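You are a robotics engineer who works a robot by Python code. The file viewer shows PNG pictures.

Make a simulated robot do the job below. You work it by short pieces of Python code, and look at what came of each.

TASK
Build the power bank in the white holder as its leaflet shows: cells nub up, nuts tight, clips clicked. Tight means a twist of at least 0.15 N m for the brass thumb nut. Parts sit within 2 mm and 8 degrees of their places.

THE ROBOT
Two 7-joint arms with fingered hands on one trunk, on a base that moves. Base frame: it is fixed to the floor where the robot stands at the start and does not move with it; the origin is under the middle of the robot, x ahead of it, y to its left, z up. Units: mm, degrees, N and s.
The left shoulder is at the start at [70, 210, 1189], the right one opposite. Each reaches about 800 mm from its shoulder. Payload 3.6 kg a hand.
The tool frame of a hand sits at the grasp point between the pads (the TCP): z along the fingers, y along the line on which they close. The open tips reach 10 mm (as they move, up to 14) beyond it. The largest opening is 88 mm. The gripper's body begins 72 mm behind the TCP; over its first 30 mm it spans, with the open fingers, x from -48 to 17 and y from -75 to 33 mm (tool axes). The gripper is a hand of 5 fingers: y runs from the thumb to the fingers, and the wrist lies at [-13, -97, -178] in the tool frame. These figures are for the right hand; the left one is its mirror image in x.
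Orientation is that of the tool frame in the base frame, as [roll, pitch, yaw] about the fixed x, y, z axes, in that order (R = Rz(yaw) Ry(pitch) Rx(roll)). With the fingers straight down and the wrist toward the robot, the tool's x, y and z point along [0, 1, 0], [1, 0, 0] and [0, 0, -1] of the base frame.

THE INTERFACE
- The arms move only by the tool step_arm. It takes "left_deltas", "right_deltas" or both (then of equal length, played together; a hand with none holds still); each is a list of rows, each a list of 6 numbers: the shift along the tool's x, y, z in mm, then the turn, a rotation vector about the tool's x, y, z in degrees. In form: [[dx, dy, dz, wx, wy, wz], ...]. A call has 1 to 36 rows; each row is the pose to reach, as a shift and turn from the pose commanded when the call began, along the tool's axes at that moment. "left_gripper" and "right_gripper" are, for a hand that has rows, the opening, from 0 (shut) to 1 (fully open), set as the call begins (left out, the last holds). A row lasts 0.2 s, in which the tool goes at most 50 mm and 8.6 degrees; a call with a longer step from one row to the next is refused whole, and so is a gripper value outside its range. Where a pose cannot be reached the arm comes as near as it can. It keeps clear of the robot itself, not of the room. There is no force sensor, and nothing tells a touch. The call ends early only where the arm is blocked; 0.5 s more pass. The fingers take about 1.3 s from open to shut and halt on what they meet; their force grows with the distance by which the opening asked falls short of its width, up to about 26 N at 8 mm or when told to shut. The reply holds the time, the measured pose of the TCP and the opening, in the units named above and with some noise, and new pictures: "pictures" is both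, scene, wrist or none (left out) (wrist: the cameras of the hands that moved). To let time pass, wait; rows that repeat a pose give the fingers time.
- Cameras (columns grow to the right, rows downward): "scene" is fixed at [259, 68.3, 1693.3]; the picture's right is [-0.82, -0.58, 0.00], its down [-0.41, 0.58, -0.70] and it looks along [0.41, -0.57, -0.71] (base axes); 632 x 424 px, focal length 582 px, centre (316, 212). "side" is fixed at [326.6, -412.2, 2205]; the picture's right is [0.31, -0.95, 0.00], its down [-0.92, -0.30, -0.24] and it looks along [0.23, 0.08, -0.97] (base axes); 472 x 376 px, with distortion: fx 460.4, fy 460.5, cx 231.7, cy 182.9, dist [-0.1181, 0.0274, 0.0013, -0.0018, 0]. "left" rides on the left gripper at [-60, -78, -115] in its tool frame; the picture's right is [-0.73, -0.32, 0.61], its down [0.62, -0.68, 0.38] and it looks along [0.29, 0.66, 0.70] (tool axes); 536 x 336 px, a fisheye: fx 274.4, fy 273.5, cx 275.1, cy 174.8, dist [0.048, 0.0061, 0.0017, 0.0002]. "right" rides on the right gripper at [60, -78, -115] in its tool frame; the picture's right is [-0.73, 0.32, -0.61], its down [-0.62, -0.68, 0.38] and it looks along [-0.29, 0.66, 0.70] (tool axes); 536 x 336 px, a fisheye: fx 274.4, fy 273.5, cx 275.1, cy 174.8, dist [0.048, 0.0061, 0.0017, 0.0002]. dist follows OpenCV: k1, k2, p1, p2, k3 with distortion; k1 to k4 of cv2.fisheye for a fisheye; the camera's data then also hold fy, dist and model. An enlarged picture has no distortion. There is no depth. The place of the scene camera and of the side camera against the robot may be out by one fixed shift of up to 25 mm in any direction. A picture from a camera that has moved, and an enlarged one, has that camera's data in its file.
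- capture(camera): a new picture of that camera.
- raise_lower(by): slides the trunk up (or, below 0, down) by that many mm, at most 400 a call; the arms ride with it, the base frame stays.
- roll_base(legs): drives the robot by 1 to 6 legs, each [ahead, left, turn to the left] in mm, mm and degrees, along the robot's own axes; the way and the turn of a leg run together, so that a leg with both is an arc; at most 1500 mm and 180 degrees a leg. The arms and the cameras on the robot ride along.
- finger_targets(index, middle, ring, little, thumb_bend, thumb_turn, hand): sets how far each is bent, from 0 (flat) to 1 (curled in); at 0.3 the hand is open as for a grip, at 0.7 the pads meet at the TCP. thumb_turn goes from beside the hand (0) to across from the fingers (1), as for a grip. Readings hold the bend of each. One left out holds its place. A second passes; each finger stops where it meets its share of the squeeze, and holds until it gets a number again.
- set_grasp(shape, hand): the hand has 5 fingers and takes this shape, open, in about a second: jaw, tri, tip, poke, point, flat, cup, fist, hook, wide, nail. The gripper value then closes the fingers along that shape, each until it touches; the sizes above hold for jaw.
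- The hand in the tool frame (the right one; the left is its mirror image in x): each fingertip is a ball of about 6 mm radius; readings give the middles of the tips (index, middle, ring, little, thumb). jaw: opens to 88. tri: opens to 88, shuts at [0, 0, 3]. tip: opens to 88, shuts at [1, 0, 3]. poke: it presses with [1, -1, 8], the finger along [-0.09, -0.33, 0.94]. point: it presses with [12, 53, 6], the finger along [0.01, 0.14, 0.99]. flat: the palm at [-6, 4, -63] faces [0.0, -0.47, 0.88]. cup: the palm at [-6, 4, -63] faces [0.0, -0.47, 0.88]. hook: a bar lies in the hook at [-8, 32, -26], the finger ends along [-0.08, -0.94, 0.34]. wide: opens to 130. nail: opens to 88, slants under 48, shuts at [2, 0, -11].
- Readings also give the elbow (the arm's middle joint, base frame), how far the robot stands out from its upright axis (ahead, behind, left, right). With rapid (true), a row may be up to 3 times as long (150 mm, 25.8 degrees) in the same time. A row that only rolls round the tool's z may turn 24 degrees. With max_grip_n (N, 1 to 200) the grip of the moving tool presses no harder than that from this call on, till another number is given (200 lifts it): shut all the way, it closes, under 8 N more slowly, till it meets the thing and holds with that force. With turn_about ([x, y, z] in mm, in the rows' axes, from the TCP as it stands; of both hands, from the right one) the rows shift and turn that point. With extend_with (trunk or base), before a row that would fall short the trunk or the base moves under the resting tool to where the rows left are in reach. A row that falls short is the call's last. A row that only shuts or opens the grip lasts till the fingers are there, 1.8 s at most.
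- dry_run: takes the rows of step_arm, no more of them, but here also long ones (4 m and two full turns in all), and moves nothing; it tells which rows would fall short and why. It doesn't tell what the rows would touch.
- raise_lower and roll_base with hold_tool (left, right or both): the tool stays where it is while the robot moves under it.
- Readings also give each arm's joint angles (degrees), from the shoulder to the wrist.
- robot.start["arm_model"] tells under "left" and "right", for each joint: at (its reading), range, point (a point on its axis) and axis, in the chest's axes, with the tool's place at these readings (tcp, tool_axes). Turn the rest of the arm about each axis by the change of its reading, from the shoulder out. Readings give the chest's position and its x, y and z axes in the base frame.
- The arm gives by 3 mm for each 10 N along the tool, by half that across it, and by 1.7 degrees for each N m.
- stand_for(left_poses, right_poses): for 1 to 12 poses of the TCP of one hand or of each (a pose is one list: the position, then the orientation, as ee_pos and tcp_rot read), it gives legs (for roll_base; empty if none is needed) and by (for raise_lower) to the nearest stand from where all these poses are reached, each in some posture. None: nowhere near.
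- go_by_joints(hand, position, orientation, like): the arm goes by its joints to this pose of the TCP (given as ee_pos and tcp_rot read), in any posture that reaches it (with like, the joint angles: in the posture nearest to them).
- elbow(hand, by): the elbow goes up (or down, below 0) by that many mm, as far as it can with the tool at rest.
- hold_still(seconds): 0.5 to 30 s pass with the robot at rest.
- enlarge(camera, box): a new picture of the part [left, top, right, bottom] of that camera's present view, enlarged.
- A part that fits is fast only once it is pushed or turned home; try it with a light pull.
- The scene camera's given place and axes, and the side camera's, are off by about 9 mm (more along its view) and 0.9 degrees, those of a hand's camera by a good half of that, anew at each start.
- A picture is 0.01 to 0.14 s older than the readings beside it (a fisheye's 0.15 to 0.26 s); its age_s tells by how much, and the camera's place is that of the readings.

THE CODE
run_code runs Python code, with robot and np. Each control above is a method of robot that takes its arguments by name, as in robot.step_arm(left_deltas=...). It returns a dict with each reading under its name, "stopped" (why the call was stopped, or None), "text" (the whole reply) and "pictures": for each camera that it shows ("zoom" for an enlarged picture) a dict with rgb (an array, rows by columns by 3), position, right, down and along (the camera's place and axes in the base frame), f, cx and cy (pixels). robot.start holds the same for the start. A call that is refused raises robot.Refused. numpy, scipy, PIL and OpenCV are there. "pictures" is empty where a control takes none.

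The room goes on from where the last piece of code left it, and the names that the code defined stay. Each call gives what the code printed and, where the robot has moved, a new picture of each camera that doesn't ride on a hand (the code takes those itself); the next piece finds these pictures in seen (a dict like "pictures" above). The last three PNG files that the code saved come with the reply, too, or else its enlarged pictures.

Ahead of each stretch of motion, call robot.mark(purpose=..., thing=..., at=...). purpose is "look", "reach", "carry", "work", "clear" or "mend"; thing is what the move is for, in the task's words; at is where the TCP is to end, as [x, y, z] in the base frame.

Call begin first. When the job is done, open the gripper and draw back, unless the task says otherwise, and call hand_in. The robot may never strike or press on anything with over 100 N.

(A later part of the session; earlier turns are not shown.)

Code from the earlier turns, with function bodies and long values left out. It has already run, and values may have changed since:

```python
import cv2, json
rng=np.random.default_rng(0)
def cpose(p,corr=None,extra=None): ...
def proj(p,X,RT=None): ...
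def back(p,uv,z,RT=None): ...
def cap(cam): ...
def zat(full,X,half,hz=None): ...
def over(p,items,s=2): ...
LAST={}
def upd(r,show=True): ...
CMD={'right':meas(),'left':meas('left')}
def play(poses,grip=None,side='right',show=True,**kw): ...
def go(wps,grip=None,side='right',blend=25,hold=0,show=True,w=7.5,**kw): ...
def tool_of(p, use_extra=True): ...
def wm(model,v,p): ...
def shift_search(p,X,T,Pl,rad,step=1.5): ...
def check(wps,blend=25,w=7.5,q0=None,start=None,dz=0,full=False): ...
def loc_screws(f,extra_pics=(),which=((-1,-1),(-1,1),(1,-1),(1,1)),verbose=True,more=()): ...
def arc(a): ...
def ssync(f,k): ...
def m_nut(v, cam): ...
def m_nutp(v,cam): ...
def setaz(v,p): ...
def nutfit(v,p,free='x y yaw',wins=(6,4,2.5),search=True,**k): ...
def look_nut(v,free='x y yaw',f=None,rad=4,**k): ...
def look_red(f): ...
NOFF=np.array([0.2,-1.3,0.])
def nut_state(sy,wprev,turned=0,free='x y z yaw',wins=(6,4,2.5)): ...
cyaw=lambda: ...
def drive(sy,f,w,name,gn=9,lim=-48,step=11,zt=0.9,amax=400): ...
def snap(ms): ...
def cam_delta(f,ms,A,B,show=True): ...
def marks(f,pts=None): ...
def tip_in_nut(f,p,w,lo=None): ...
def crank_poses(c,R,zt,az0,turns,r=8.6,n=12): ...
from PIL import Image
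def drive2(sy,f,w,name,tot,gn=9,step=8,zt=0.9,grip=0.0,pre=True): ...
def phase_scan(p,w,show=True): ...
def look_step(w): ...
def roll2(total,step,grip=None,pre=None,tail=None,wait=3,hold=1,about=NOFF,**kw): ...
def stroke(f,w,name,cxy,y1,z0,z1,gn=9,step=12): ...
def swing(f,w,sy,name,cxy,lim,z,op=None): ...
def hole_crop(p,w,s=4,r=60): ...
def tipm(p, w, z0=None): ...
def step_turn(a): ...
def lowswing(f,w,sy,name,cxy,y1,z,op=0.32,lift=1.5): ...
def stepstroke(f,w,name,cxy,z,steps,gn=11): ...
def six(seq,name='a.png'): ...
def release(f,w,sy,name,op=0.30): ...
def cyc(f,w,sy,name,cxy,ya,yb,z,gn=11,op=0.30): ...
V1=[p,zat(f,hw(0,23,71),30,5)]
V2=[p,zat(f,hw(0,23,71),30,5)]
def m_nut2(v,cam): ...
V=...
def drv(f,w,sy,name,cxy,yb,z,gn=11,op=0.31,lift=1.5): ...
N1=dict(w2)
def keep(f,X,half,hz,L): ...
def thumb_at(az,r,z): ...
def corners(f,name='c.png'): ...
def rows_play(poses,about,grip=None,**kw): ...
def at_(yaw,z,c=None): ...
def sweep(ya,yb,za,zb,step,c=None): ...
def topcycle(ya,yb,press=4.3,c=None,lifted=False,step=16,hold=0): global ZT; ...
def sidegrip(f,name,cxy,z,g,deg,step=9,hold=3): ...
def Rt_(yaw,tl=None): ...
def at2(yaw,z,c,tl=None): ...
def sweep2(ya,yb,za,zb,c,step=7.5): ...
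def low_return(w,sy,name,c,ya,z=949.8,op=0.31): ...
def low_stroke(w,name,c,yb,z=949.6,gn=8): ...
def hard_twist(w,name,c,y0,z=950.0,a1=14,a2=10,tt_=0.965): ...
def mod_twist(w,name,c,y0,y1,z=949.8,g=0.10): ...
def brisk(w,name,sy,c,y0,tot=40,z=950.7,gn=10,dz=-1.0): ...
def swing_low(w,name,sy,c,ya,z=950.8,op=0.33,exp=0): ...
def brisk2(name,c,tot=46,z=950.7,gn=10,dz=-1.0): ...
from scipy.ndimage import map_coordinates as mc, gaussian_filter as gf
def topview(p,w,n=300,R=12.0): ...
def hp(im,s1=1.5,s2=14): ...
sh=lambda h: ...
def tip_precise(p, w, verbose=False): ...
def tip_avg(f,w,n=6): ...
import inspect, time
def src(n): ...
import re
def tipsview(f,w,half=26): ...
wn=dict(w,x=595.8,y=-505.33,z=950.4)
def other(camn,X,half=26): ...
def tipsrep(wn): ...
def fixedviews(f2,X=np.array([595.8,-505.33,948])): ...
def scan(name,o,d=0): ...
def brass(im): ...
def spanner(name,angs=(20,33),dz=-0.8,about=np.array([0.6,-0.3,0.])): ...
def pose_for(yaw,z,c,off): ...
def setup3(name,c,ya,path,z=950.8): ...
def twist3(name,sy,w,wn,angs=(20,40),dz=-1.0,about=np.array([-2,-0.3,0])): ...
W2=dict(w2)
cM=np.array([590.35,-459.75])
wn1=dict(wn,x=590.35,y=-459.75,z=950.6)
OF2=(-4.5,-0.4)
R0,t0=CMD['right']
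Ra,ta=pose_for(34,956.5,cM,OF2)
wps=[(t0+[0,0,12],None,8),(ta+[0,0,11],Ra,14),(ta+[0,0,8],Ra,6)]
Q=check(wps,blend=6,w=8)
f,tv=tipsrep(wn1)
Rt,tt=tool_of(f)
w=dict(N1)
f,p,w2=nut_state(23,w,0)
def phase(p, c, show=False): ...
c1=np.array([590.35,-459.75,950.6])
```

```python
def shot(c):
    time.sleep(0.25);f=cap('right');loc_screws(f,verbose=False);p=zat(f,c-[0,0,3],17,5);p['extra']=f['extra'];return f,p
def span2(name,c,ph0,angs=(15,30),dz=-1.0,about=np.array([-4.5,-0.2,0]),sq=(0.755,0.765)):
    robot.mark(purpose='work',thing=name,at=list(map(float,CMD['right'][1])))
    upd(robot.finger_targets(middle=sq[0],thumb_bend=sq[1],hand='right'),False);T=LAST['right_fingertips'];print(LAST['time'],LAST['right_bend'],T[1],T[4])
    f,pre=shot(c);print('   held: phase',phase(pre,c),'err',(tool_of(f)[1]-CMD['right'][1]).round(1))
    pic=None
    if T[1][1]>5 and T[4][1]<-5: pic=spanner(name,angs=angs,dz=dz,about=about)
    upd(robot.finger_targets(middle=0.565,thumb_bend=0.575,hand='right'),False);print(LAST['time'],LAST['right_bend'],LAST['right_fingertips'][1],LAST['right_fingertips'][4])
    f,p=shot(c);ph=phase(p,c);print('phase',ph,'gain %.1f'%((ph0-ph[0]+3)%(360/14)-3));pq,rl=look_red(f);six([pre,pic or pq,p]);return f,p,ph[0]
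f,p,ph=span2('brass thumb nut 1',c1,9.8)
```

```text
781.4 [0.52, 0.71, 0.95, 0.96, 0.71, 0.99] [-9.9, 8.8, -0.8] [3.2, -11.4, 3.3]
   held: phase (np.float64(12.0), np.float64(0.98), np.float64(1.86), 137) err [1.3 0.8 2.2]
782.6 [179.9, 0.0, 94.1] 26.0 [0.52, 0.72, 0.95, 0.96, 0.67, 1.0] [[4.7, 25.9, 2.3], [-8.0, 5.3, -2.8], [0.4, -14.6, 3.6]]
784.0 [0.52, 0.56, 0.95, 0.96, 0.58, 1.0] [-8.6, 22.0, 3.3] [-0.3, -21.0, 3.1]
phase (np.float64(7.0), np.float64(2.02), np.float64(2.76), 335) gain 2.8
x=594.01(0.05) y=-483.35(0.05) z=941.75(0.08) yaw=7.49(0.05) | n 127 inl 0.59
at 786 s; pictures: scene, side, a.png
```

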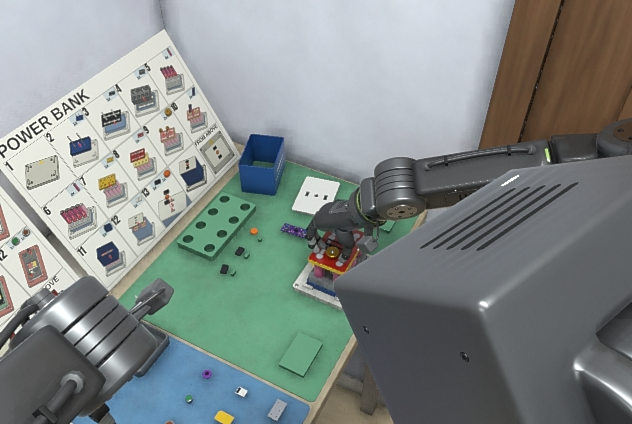

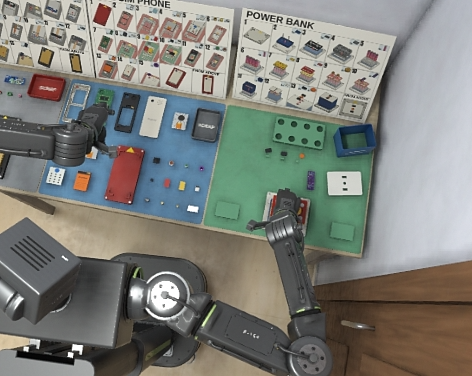

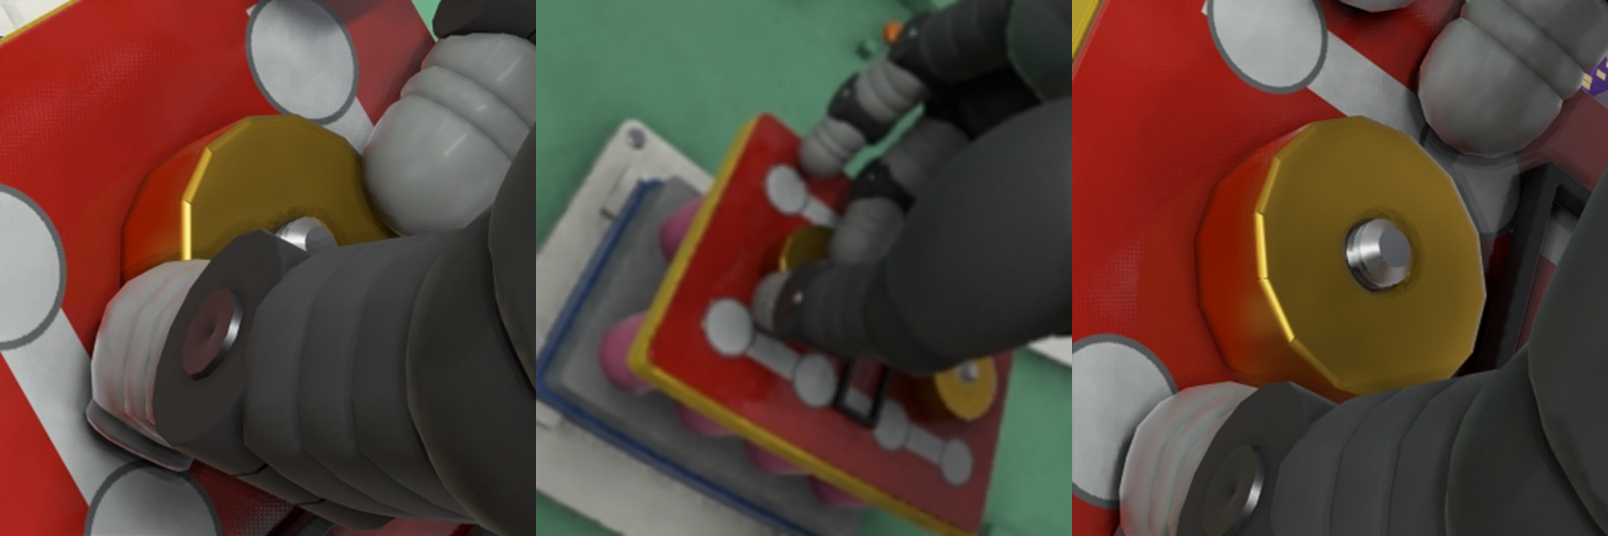

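```python
f,p=shot(c1);print(phase(p,c1),phase(p,c1+[0.3,-0.3,0]));pq,rl=look_red(f);_,_,w2=look_nut(dict(w2,yaw=9.0),'x y z yaw',f=f,rad=3,wins=(6,4,2.5))
q=zat(f,np.array([595.8,-505.35,947.4]),17,5);q['extra']=f['extra'];print('nut2',phase(q,np.array([595.8,-505.35,950.4])),W2['yaw']%(360/14))
print(tool_of(f)[1]-CMD['right'][1]);six([p,pq,q])
```

```text
(np.float64(13.25), np.float64(1.87), np.float64(2.32), 308) (np.float64(15.25), np.float64(1.79), np.float64(2.5), 244)
x=593.77(0.04) y=-482.38(0.04) z=941.54(0.07) yaw=7.86(0.04) | n 127 inl 0.70
x=590.45(0.07) y=-459.89(0.05) z=949.62(0.10) yaw=9.31(0.43) | n 57 inl 0.84
   nut in tool [[-5.06 -0.15  1.04]] open 31.1
nut2 (np.float64(10.5), np.float64(0.03), np.float64(0.35), 24) 14.401496621770072
[-0.14  0.3   0.86]
at 790 s; pictures: a.png
```

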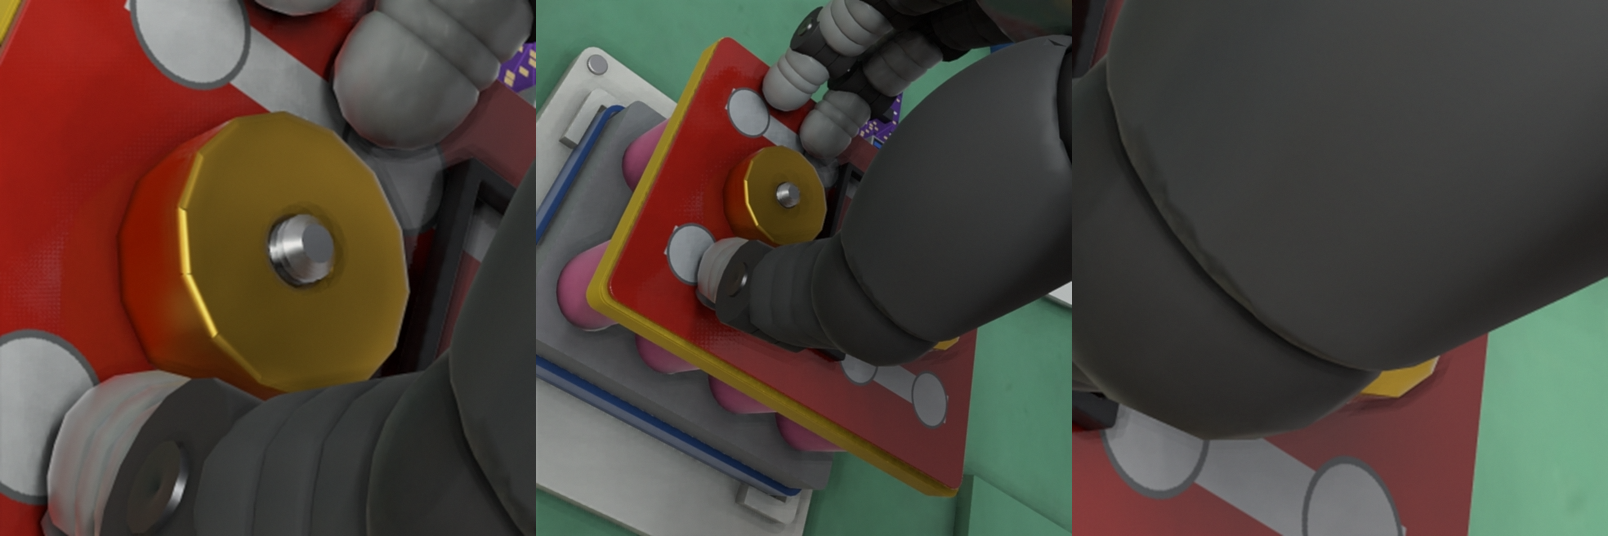

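```python
w=dict(w2,z=950.6);cM2=np.array([590.2,-459.9])
robot.mark(purpose='work',thing='brass thumb nut 1',at=list(map(float,at2(36,950.8,cM2)[1])))
R0,t0=CMD['right']
ps=[(R0,t0+[0,0,3])]+[pose_for(y,953.5,cM2,(-4.5+4.7*a,-0.4-0.9*a)) for y,a in((9,.2),(17,.45),(25,.7),(32,.9),(36,1))]+[at2(36,950.8,cM2)]*3
play(ps,grip=0.33,max_grip_n=10,show=False)
f,p,w2=nut_state(23,w,0);pa=p;w=dict(w2);print(LAST['right_fingertips'])
ssync(f,0.4)
pic=brisk2('brass thumb nut 1',cM2,tot=42,z=950.6,gn=10,dz=-1)
f,p,w2=swing_low(w,'brass thumb nut 1',23,cM2,36,exp=0)
for tr in(9,17): look_nut(dict(w,yaw=w['yaw']-tr,rx=0,ry=0),'x y z yaw',f=f,rad=3,wins=(6,4,2.5))
six([pa,pic,p])
```

```text
x=590.74(0.07) y=-459.56(0.01) z=949.70(0.09) yaw=9.22(0.38) | n 65 inl 0.77
   nut in tool [[ 0.06 -0.19  1.49]] open 30.2
   t 792.2 screws 2 tool [ 590.94 -459.5   951.2 ] yaw 35.91 err [-0.43 -0.21  0.4 ] | tip over nut 2.29 (0.02) q [  82.  113. -102.  119.  101.  -36.  -28.]
[[6.3, 20.6, 2.5], [-7.2, 19.5, 2.5], [-20.8, -6.3, -45.7], [-31.2, -6.0, -51.3], [-0.5, -22.4, 2.2]]
   arm err [-0.43 -0.21  0.4 ]
795.9 off [-1.3  3.1  1.4] [179.8, 0.2, 84.6] 6.6 [[6.6, 2.1, 3.4], [-7.4, 10.3, 2.2]] [-7.1, -9.9, 0.6]
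x=590.66(0.07) y=-459.57(0.01) z=949.94(0.09) yaw=4.67(0.39) | n 62 inl 0.81
   nut in tool [[-0.14 -0.44  1.21]] open 30.7
   t 797.7 screws 2 tool [ 590.93 -459.19  951.15] yaw 36.03 err [-0.44  0.1   0.35] | tip over nut 2.28 (0.00) q [  82.  113. -103.  119.  100.  -36.  -28.]
  turned 4.5 tip 2.22
x=590.85(0.07) y=-459.36(0.01) z=950.15(0.09) yaw=4.50(0.40) | n 63 inl 0.78
   nut in tool [[-0.09 -0.16  1.  ]] open 30.7
x=592.81(0.10) y=-459.32(0.02) z=950.84(0.13) yaw=-7.37(0.49) | n 64 inl 0.50
   nut in tool [[-1.21  1.45  0.31]] open 30.7
at 800 s; pictures: scene, side, a.png
```

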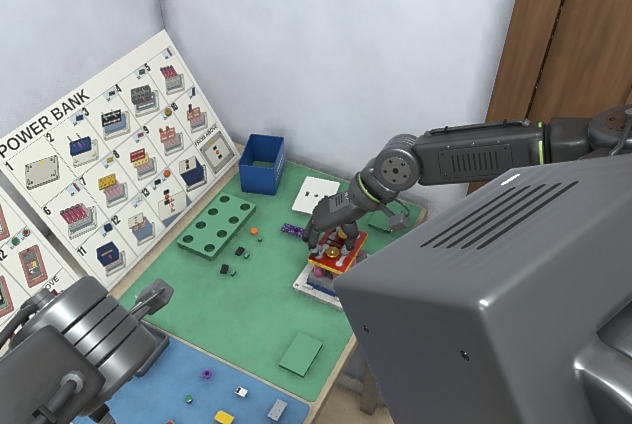

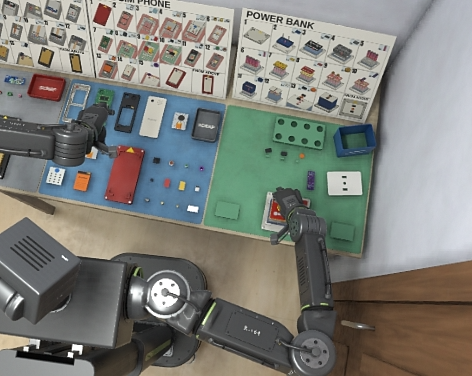

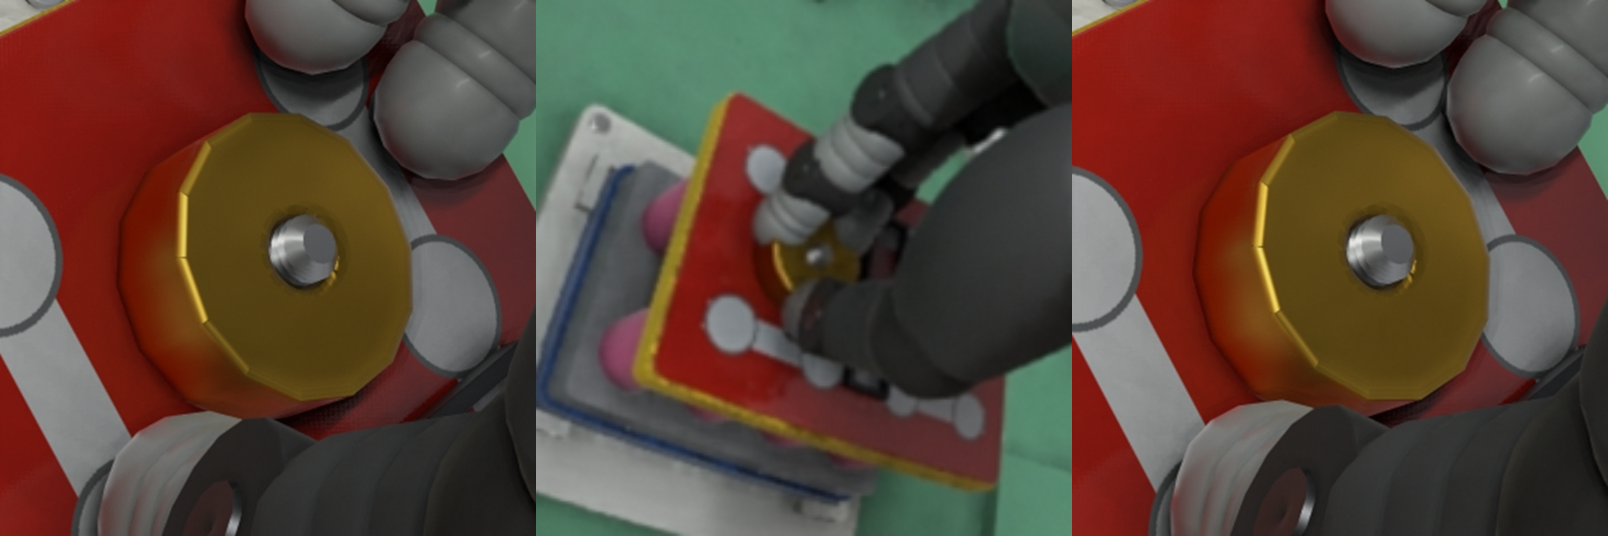

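```python
w=dict(w2);OF2=(-6.0,1.3);cM=np.array([590.45,-459.65])
R0,t0=CMD['right'];robot.mark(purpose='work',thing='brass thumb nut 1',at=list(map(float,pose_for(38,950.2,cM,OF2)[1])))
play([pose_for(37,952.8,cM,(-3,0)),pose_for(38,952.8,cM,OF2)],max_grip_n=200,show=False)
upd(robot.finger_targets(index=0.48,middle=0.575,thumb_bend=0.61,thumb_turn=1.0,hand='right'),False)
play([pose_for(38,z,cM,OF2) for z in(951,950.0,950.0)],show=False)
f,tv=tipsrep(wn1);Rt,tt=tool_of(f);print('nut in tool',(Rt.T@([590.45,-459.65,950.4]-tt)).round(2));six([tv])
```

```text
802.7 open 31.6 bend [0.48, 0.57, 0.95, 0.96, 0.61, 1.0] err [0.14 0.52 1.12] lag 0.14 [[5.2, 30.4, 3.2], [-8.8, 20.0, 2.6], [-0.7, -16.4, 2.4]]
0 dist to nut axis 31.86 below top 2.61
1 dist to nut axis 19.45 below top 2.04
4 dist to nut axis 18.01 below top 1.92
nut in tool [-6.33  0.85  0.72]
at 804 s; pictures: scene, side, a.png
```

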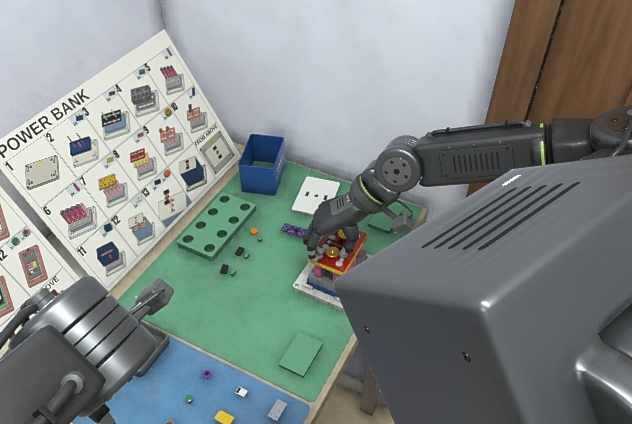

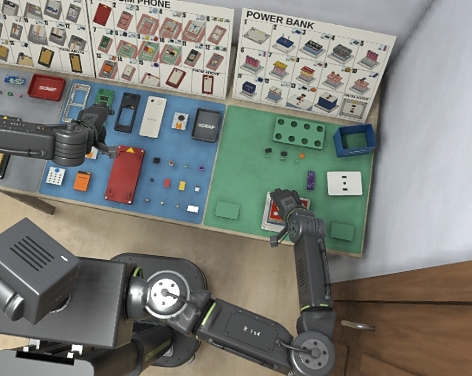

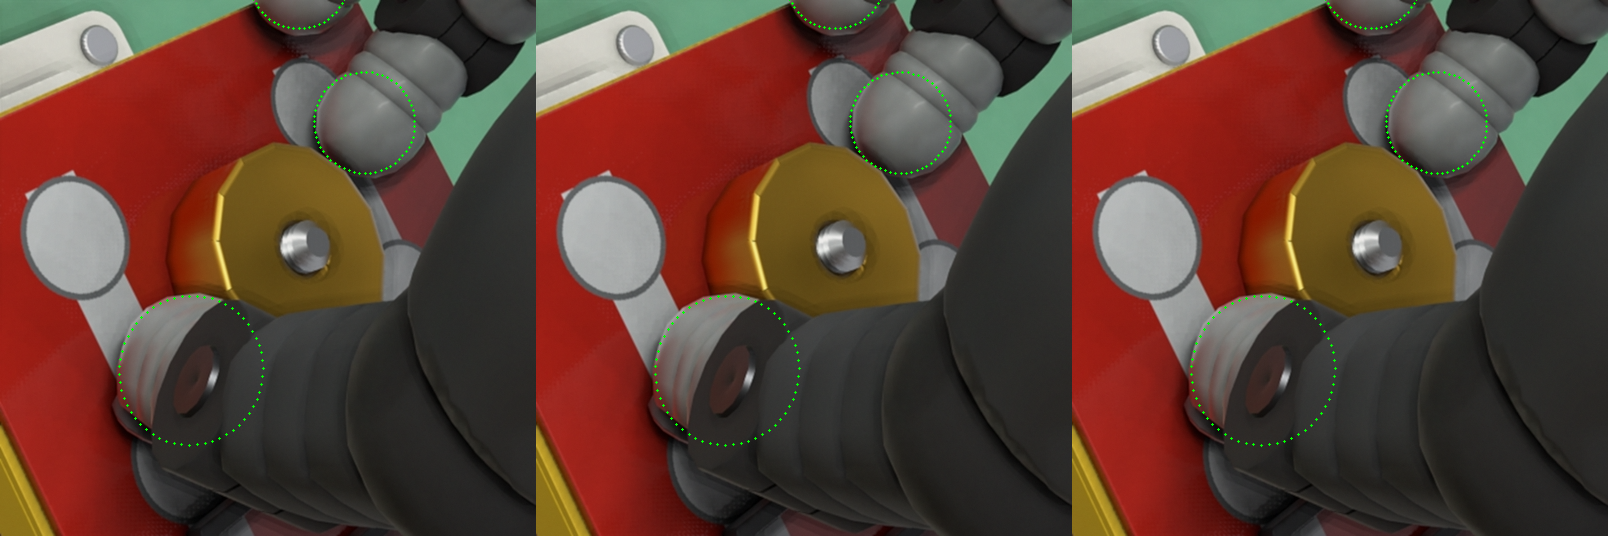

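```python
def best_phase(f,w,c):
    p=zat(f,c-[0,0,3],17,5);p['extra']=f['extra'];out=[]
    import io,contextlib
    for tr in(0,6.5,13,19.5):
        b=io.StringIO()
        with contextlib.redirect_stdout(b):
            v=setaz(dict(w,x=c[0],y=c[1],z=c[2],rx=0,ry=0,yaw=w['yaw']-tr),p);D=shift_search(p,*wm(m_nut,dict(v,rt=10.75,rb=10.8),p),3*p['f']/np.linalg.norm(c-p['position']),2);cc=back(p,proj(p,c)+D,c[2])[0]
            v=nutfit(dict(v,x=cc[0],y=cc[1]),p,'x y z yaw',wins=(6,4,2.5))
        out.append((float(re.findall(r'inl (\S+)',b.getvalue())[-1]),v))
    inl,v=max(out,key=lambda o:o[0]);g=(w['yaw']-v['yaw']+4)%(360/14)-4
    print('gain %.1f'%g,'inl',inl,'xyz',np.round([v['x'],v['y'],v['z']],2),'all',[(i,round((w['yaw']-u['yaw']+4)%(360/14)-4,1)) for i,u in out]);return p,dict(v,yaw=w['yaw']-g)
def span3(name,c,w,angs,about,sq=(0.705,0.765),dz=-1.0):
    robot.mark(purpose='work',thing=name,at=list(map(float,CMD['right'][1])))
    upd(robot.finger_targets(middle=sq[0],thumb_bend=sq[1],hand='right'),False);T=LAST['right_fingertips'];print(LAST['time'],LAST['right_bend'],T[1],T[4])
    g=cap('right');pre=dict(rgb=g['rgb'][130:330,170:370]);pic=pre
    if T[1][1]>5 and T[4][1]<-4: pic=spanner(name,angs=angs,dz=dz,about=about)
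    upd(robot.finger_targets(middle=0.565,thumb_bend=0.585,hand='right'),False);print(LAST['time'],LAST['right_bend'],LAST['right_fingertips'][1],LAST['right_fingertips'][4])
    return pre,pic
pre,pic=span3('brass thumb nut 1',c1,w,(14,32,48),np.array([-6.2,1.0,0]))
R0,t0=CMD['right'];y=cyaw()
ps=[pose_for(y,952.5,cM,OF2)]+[pose_for(y+(38-y)*a,953,cM,OF2) for a in np.r_[1:7]/6]+[pose_for(38,z,cM,OF2) for z in(951,950.0,950.0)]
play(ps,show=False)
time.sleep(0.25);f=cap('right');loc_screws(f,verbose=False);p,w2=best_phase(f,w,c1);Rt,tt=tool_of(f);print('nut in tool',(Rt.T@([590.45,-459.65,950.4]-tt)).round(2),LAST['right_fingertips'],np.round(LAST['right_joint angles']));six([pre,pic,p])
```

```text
805.5 [0.48, 0.66, 0.95, 0.96, 0.79, 1.0] [-8.8, 8.7, 4.1] [4.4, 7.2, -2.5]
807.0 [0.48, 0.56, 0.95, 0.96, 0.8, 1.0] [-8.3, 20.6, 4.1] [3.4, -2.1, -1.5]
gain -2.2 inl 0.64 xyz [ 591.06 -459.56  949.64] all [(0.6, -2.2), (0.6, -2.2), (0.64, -2.2), (0.64, -2.2)]
nut in tool [-6.04  0.38  0.27] [[5.2, 30.4, 3.2], [-9.0, 22.6, 2.3], [-21.0, -6.0, -46.5], [-32.1, -6.8, -52.1], [6.6, -44.0, 2.1]] [  82.  114. -104.  119.  102.  -36.  -32.]
at 810 s; pictures: scene, side, a.png
```

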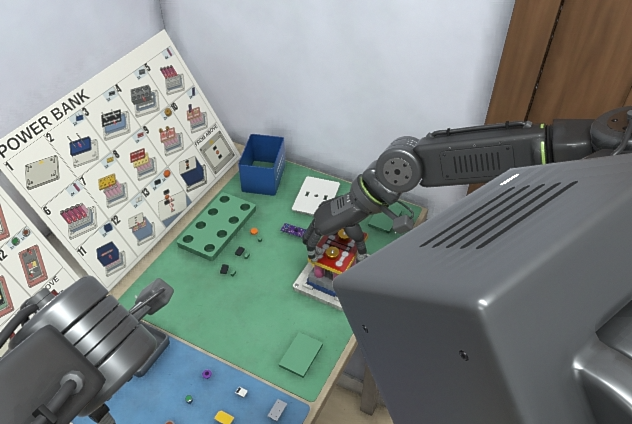

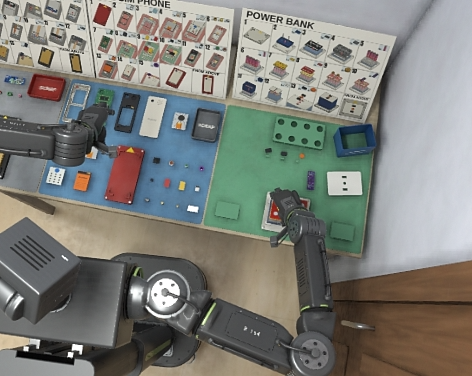

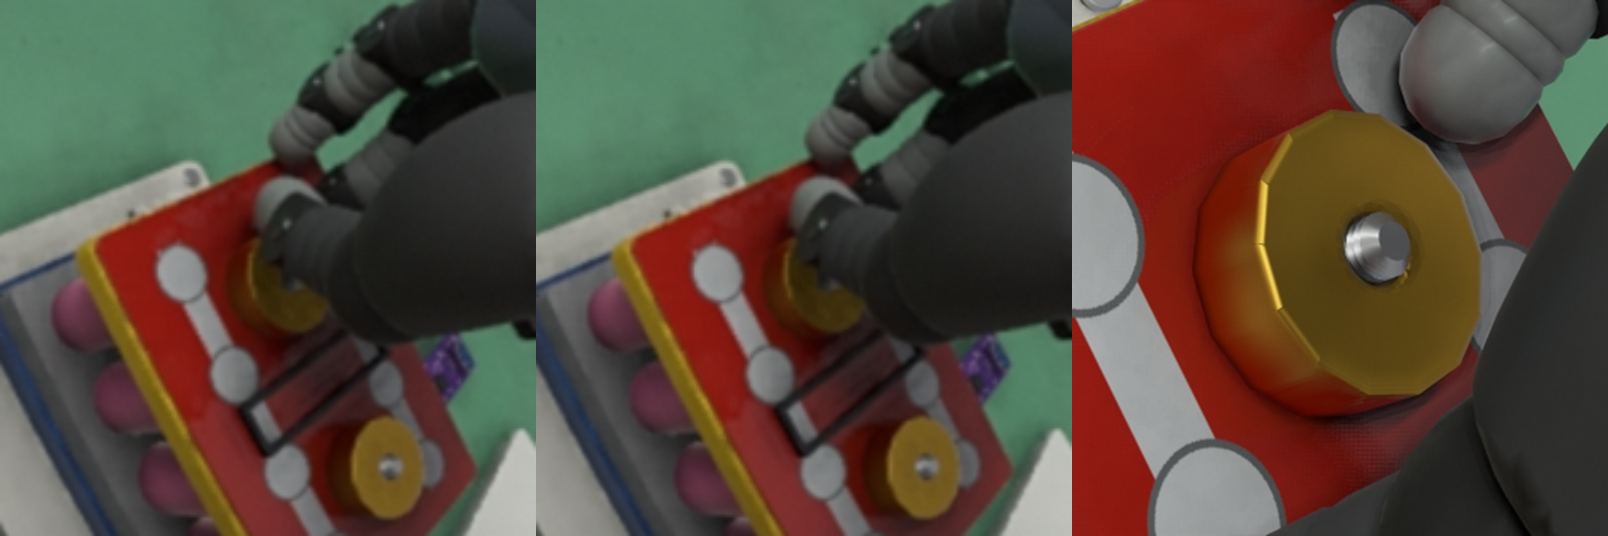

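```python
cM2=np.array([590.0,-460.2])
robot.mark(purpose='work',thing='brass thumb nut 1',at=list(map(float,at2(36,950.6,cM2)[1])))
ps=[pose_for(38,953,cM,OF2),pose_for(37,953.5,cM,(-3,0)),at2(36,953.5,cM2),at2(36,952.5,cM2)]+[at2(36,950.6,cM2)]*3
play(ps,grip=0.33,max_grip_n=10,show=False)
time.sleep(0.25);f=cap('right');loc_screws(f,verbose=False);pa,w=best_phase(f,w,c1);print(tool_of(f)[1]-CMD['right'][1],LAST['right_fingertips'])
def cyc(name,c,cc,w,ya,tot=40,gn=10,z=950.4,dz=-1.3):
    pic=brisk2(name,cc,tot=tot,z=z,gn=gn,dz=dz)
    R0,t0=CMD['right'];y=cyaw();ps=[(R0,t0+[0,0,h]) for h in(1,2,3,4)]+[at2(y+(ya-y)*a,z+3.2,cc) for a in(0.15,0.35,0.55,0.75,0.92)]+[at2(ya,z+1.2,cc)]+[at2(ya,z+0.2,cc)]*2
    rows_play(ps,NOFF,grip=0.33)
    time.sleep(0.25);f=cap('right');loc_screws(f,verbose=False);p,w2=best_phase(f,w,c);print('err',(tool_of(f)[1]-CMD['right'][1]).round(2),np.round(LAST['right_joint angles']),LAST['time']);return f,pic,p,w2
f,pic,p,w2=cyc('brass thumb nut 1',c1,cM2,w,36);six([pa,pic,p])
```

```text
gain -2.7 inl 0.78 xyz [ 590.63 -459.45  949.36] all [(0.74, -2.7), (0.72, -2.7), (0.78, -2.7), (0.77, -2.7)]
[0.09 0.11 0.12] [[6.6, 18.8, 2.3], [-6.5, 19.1, 3.1], [-21.0, -6.0, -46.5], [-32.1, -6.8, -52.1], [-0.3, -20.4, 2.3]]
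815.5 off [0.  2.1 1.2] [180.0, -0.2, 86.3] 2.1 [[8.4, 6.2, 3.6], [-7.1, 7.9, 3.5]] [-4.4, -9.7, 3.8]
gain 17.1 inl 0.71 xyz [ 590.87 -459.69  949.81] all [(0.71, 17.1), (0.69, 17.1), (0.69, 17.1), (0.69, 17.1)]
err [0.15 0.09 0.65] [  79.  113. -101.  119.  101.  -35.  -28.] 819.2
at 820 s; pictures: scene, side, a.png
```

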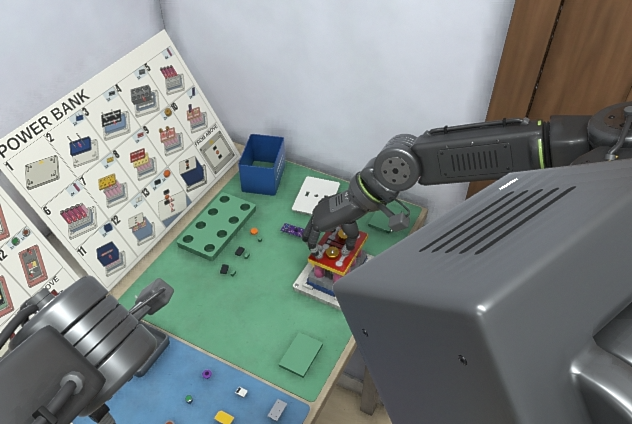

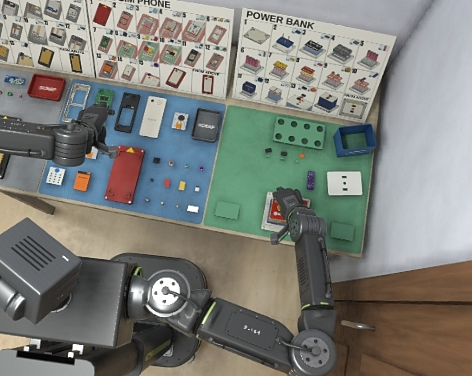

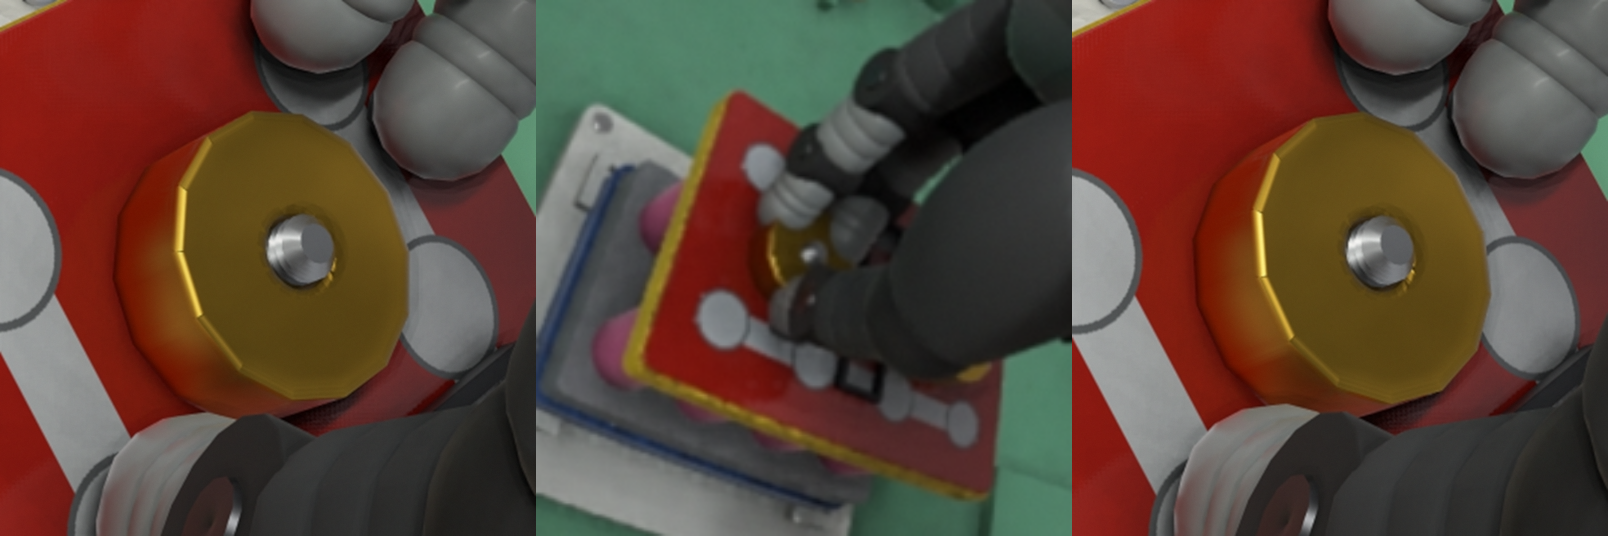

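```python
w=dict(w2);pics=[]
for i in range(2):
    f,pic,p,w2=cyc('brass thumb nut 1',c1,cM2,w,36);g=w['yaw']-w2['yaw'];w=dict(w2);pics+=[pic,p]
    if abs(g)<2: break
pq,rl=look_red(f);six(pics+[pq])
```

```text
822.8 off [-3.6 -3.3  2.7] [179.8, -0.3, 86.1] 3.9 [[9.3, 6.6, 4.1], [-8.8, 3.6, 0.7]] [-4.9, -3.0, -1.1]
gain 3.5 inl 0.77 xyz [ 590.93 -459.55  949.72] all [(0.74, 3.4), (0.77, 3.5), (0.74, 3.5), (0.73, 3.6)]
err [0.37 0.33 0.81] [ 77. 113. -99. 119. 102. -35. -29.] 826.3
830.0 off [-3.1 -0.5  3.1] [-180.0, -0.2, 86.1] 0.1 [[9.9, 8.8, 4.6], [-7.3, -0.1, 2.9]] [-5.4, -5.7, 1.0]
gain 13.3 inl 0.83 xyz [ 590.87 -459.53  949.74] all [(0.8, 13.5), (0.83, 13.3), (0.8, 13.4), (0.8, 13.5)]
err [0.56 0.74 1.08] [ 76. 112. -99. 119. 102. -34. -29.] 833.9
x=593.87(0.04) y=-482.69(0.02) z=941.60(0.06) yaw=6.88(0.03) | n 167 inl 0.75
at 834 s; pictures: scene, side, a.png
```

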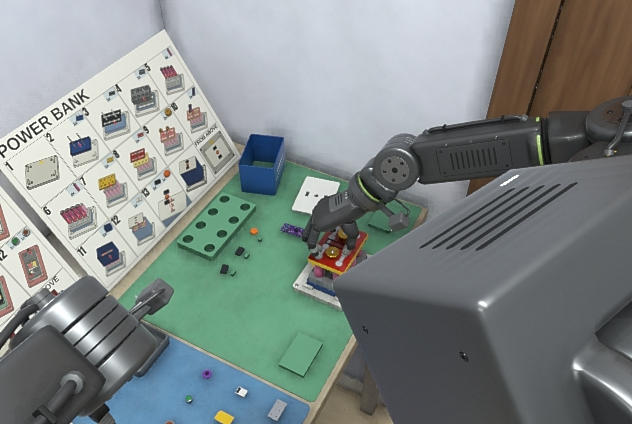

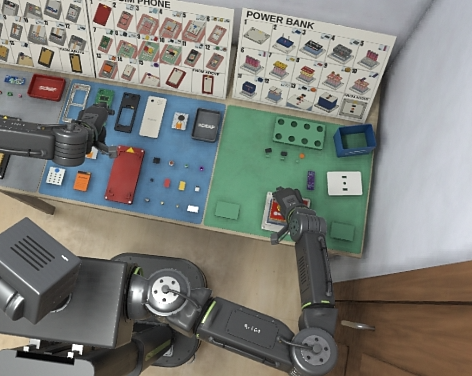

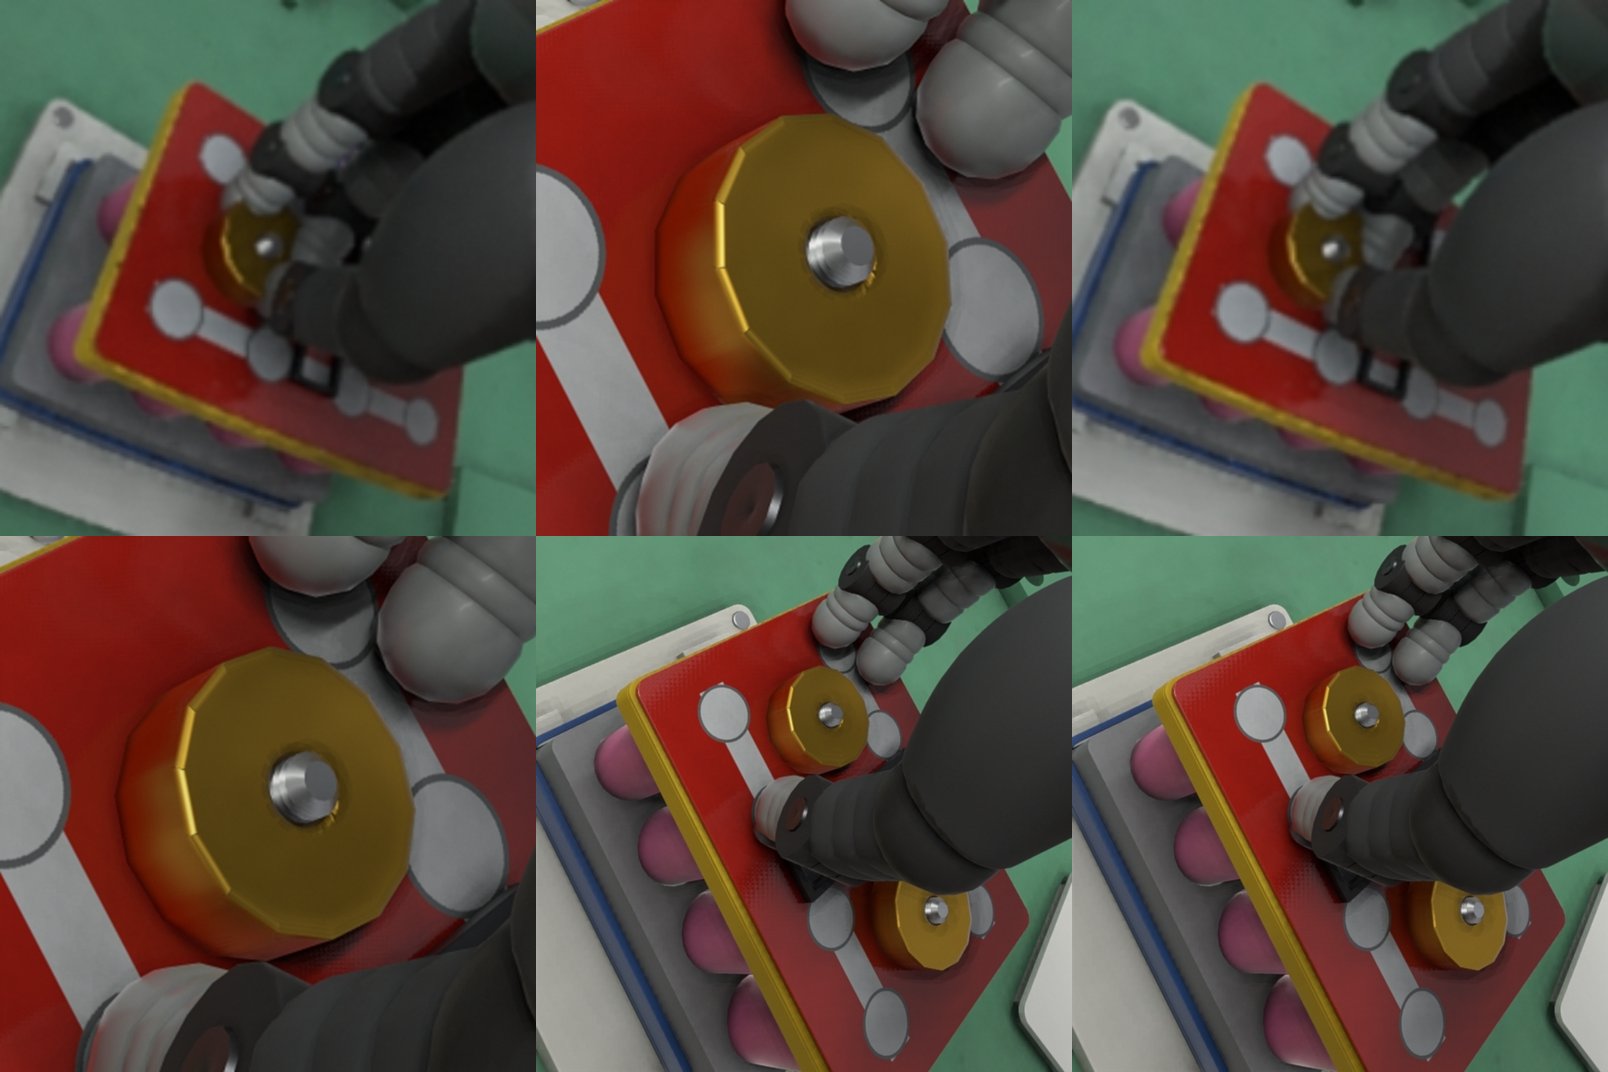

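```python
def tipreg(pA,pB,c):
    # how far the post tip's flat shifted against the nut's hole/rim between two like views
    out=[]
    for q in(pA,pB):
        with contextlib.redirect_stdout(io.StringIO()):
            vs=[]
            for tr in np.arange(0,25,5.):
                b=io.StringIO()
                with contextlib.redirect_stdout(b):
                    v=setaz(dict(w,x=c[0],y=c[1],z=c[2],rx=0,ry=0,yaw=tr),q);D=shift_search(q,*wm(m_nut,dict(v,rt=10.75,rb=10.8),q),3*q['f']/np.linalg.norm(c-q['position']),2);cc=back(q,proj(q,c)+D,c[2])[0]
                    v=nutfit(dict(v,x=cc[0],y=cc[1]),q,'x y yaw',wins=(6,4,2.5))
                vs.append((float(re.findall(r'inl (\S+)',b.getvalue())[-1]),v))
            i,v=max(vs,key=lambda o:o[0]);t=tip_precise(q,v)
        out.append((i,round(v['yaw']%(360/14),1),round(t[0],3),round(tipm(q,v)[0],3)))
    return out
import io,contextlib
print(tipreg(V2[0],pa,c1));print(tipreg(pics[1],pics[3],c1))
def crop(q,c,h=4.2,n=520):
    uv=proj(q,c+[0,0,0.5])[0];s=h*q['f']/np.linalg.norm(c-q['position']);M=np.array([[2*s/n,0,uv[0]-s],[0,2*s/n,uv[1]-s]]);return cv2.warpAffine(q['rgb'],M,(n,n),flags=cv2.INTER_CUBIC|cv2.WARP_INVERSE_MAP)
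Image.fromarray(np.hstack([crop(q,c1) for q in(V2[0],pa,pics[3])])).save('b.png')
```

```text
[(0.74, 7.7, np.float64(2.306), np.float64(2.198)), (0.58, 14.0, np.float64(2.169), np.float64(2.088))]
[(0.59, 13.1, np.float64(2.078), np.float64(2.252)), (0.52, 22.7, np.float64(2.173), np.float64(2.257))]
at 834 s; pictures: b.png
```

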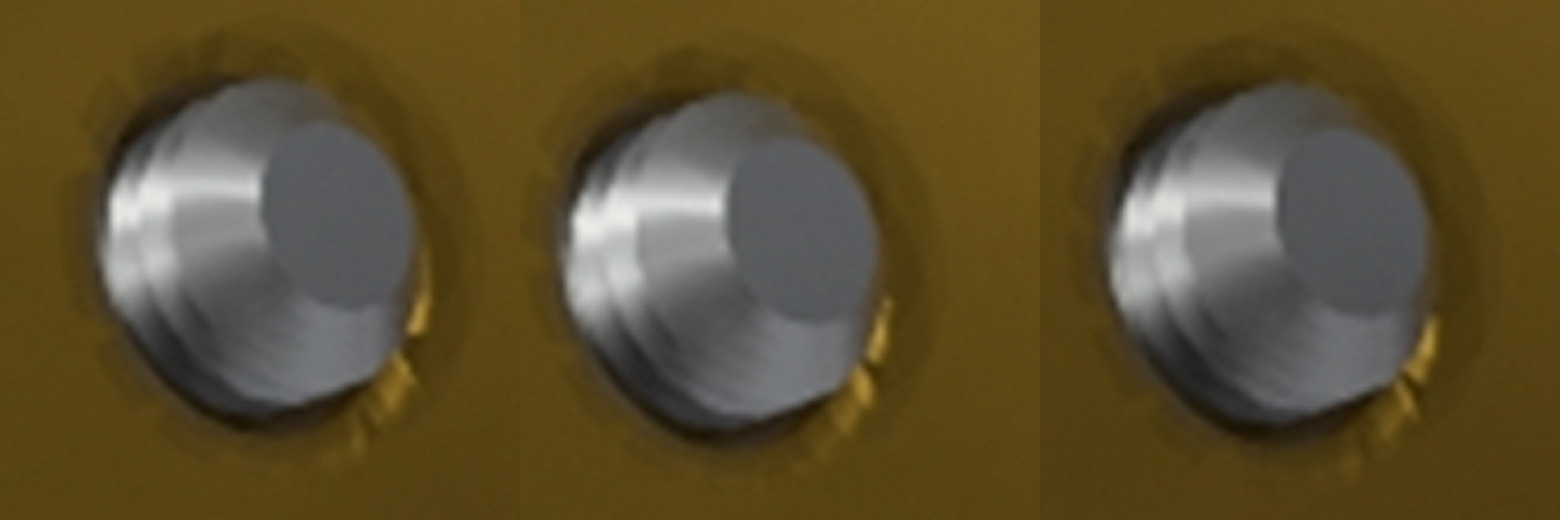

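```python
def tiph(q,c,plot=False):
    o=cpose(q)[1];u=(c-o)[:2];u/=np.linalg.norm(u);v=np.array([-u[1],u[0]]);cot=(o[2]-c[2])/np.linalg.norm((c-o)[:2])
    s=np.arange(-5,6,0.02);t=np.arange(-3,3.01,0.05);S,T=np.meshgrid(s,t);P=np.c_[c[0]+S.ravel()*u[0]+T.ravel()*v[0],c[1]+S.ravel()*u[1]+T.ravel()*v[1],np.full(S.size,c[2])];uv=proj(q,P)
    im=q['rgb'].astype(np.float32);U=np.stack([mc(im[...,k],[uv[:,1],uv[:,0]],order=3).reshape(S.shape) for k in range(3)],-1)
    grey=(U[...,2]/(U[...,0]+3))>0.8;tc=t[np.argmax(gf(grey.sum(1).astype(float),10))];band=np.abs(t-tc)<0.45
    L=U[band].mean((0,2));Bc=U[band,:,2].mean(0);gB=np.gradient(gf(Bc,2));gL=np.gradient(gf(L,2))
    def cen(g,i,hw=9): w_=np.clip(g[i-hw:i+hw+1],0,None)**2;return (s[i-hw:i+hw+1]*w_).sum()/w_.sum()
    i0=np.argmax(gB*(s<-1));e0=cen(gB,i0)
    m=(s>e0+2.2)&(s<e0+4.0);i1=np.argmax(-gL*m);e1=cen(-gL,i1)
    return round(e1-e0,3),round((e1-e0-0.95)*cot,3),round(cot,3),U.astype(np.uint8)
L=[('V1',V1[0]),('V2',V2[0]),('pa',pa),('p+20',pics[1]),('p+34',pics[3])];R_=[tiph(q,c1) for n,q in L]
for (n,_),r in zip(L,R_): print(n,r[:3])
f=cap('right');loc_screws(f,verbose=False)
for i in range(4):
    q=zat(f,c1-[0,0,3]+np.r_[rng.uniform(-1,1,2),0],17,5);q['extra']=f['extra'];print(tiph(q,c1)[:3])
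Image.fromarray(np.vstack([r[3] for r in R_])).resize((1100,1210)).save('b.png')
```

```text
V1 (np.float64(3.194), np.float64(2.692), np.float64(1.2))
V2 (np.float64(3.378), np.float64(2.881), np.float64(1.187))
pa (np.float64(3.432), np.float64(2.863), np.float64(1.154))
p+20 (np.float64(3.429), np.float64(2.931), np.float64(1.182))
p+34 (np.float64(3.491), np.float64(3.009), np.float64(1.184))
(np.float64(3.487), np.float64(3.004), np.float64(1.184))
(np.float64(3.486), np.float64(3.002), np.float64(1.184))
(np.float64(3.493), np.float64(3.011), np.float64(1.184))
(np.float64(3.488), np.float64(3.005), np.float64(1.184))
at 834 s; pictures: b.png
```

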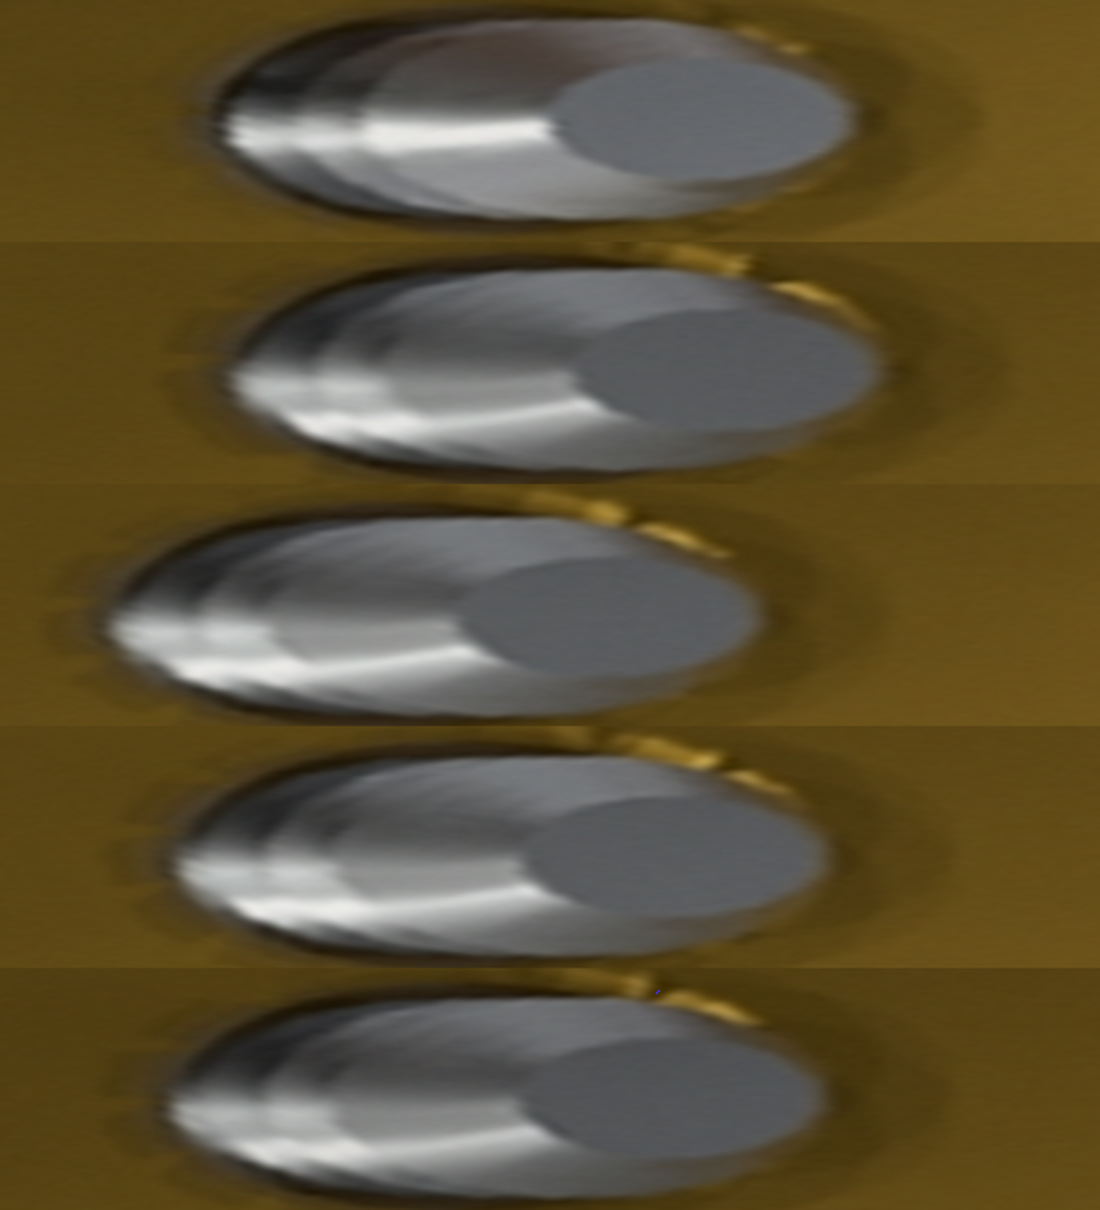

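```python
HT1=3.005
R0,t0=CMD['right'];robot.mark(purpose='reach',thing='brass thumb nut 1',at=list(map(float,t0+[0,0,-3])))
play([(R0,t0+[0,0,z]) for z in(4,10,15,16)],show=False)
upd(robot.set_grasp(shape='nail',hand='right'),False);print(LAST['right_fingertips'])
R0,t0=CMD['right'];play([(R0,t0+[0,0,-z]) for z in(0,0.5,1,2,4,6,7,7)],grip=0.37,show=False);print(LAST['right_fingertips'],LAST['right_opening'],LAST['right_bend'])
f=cap('right');loc_screws(f,verbose=False);tv=tipsview(f,wn1,30)
g=cap('scene');q=zat(g,np.array([590.35,-459.75,958]),34,8);six([tv,q])
```

```text
[[0.7, 47.0, 2.9], [-8.6, -2.9, -36.1], [-20.3, -6.6, -46.8], [-29.7, -6.4, -52.2], [0.5, -49.0, 1.4]]
[[0.7, 22.5, -11.5], [-6.6, -2.7, -39.3], [-21.3, -6.3, -45.9], [-30.9, -7.0, -51.7], [1.0, -22.7, -10.8]] 33.4 [0.64, 0.93, 0.95, 0.96, 0.45, 1.0]
0 dist to nut axis 23.55 below top -20.01
1 dist to nut axis 7.42 below top -47.86
4 dist to nut axis 21.66 below top -19.40
at 839 s; pictures: scene, side, a.png
```

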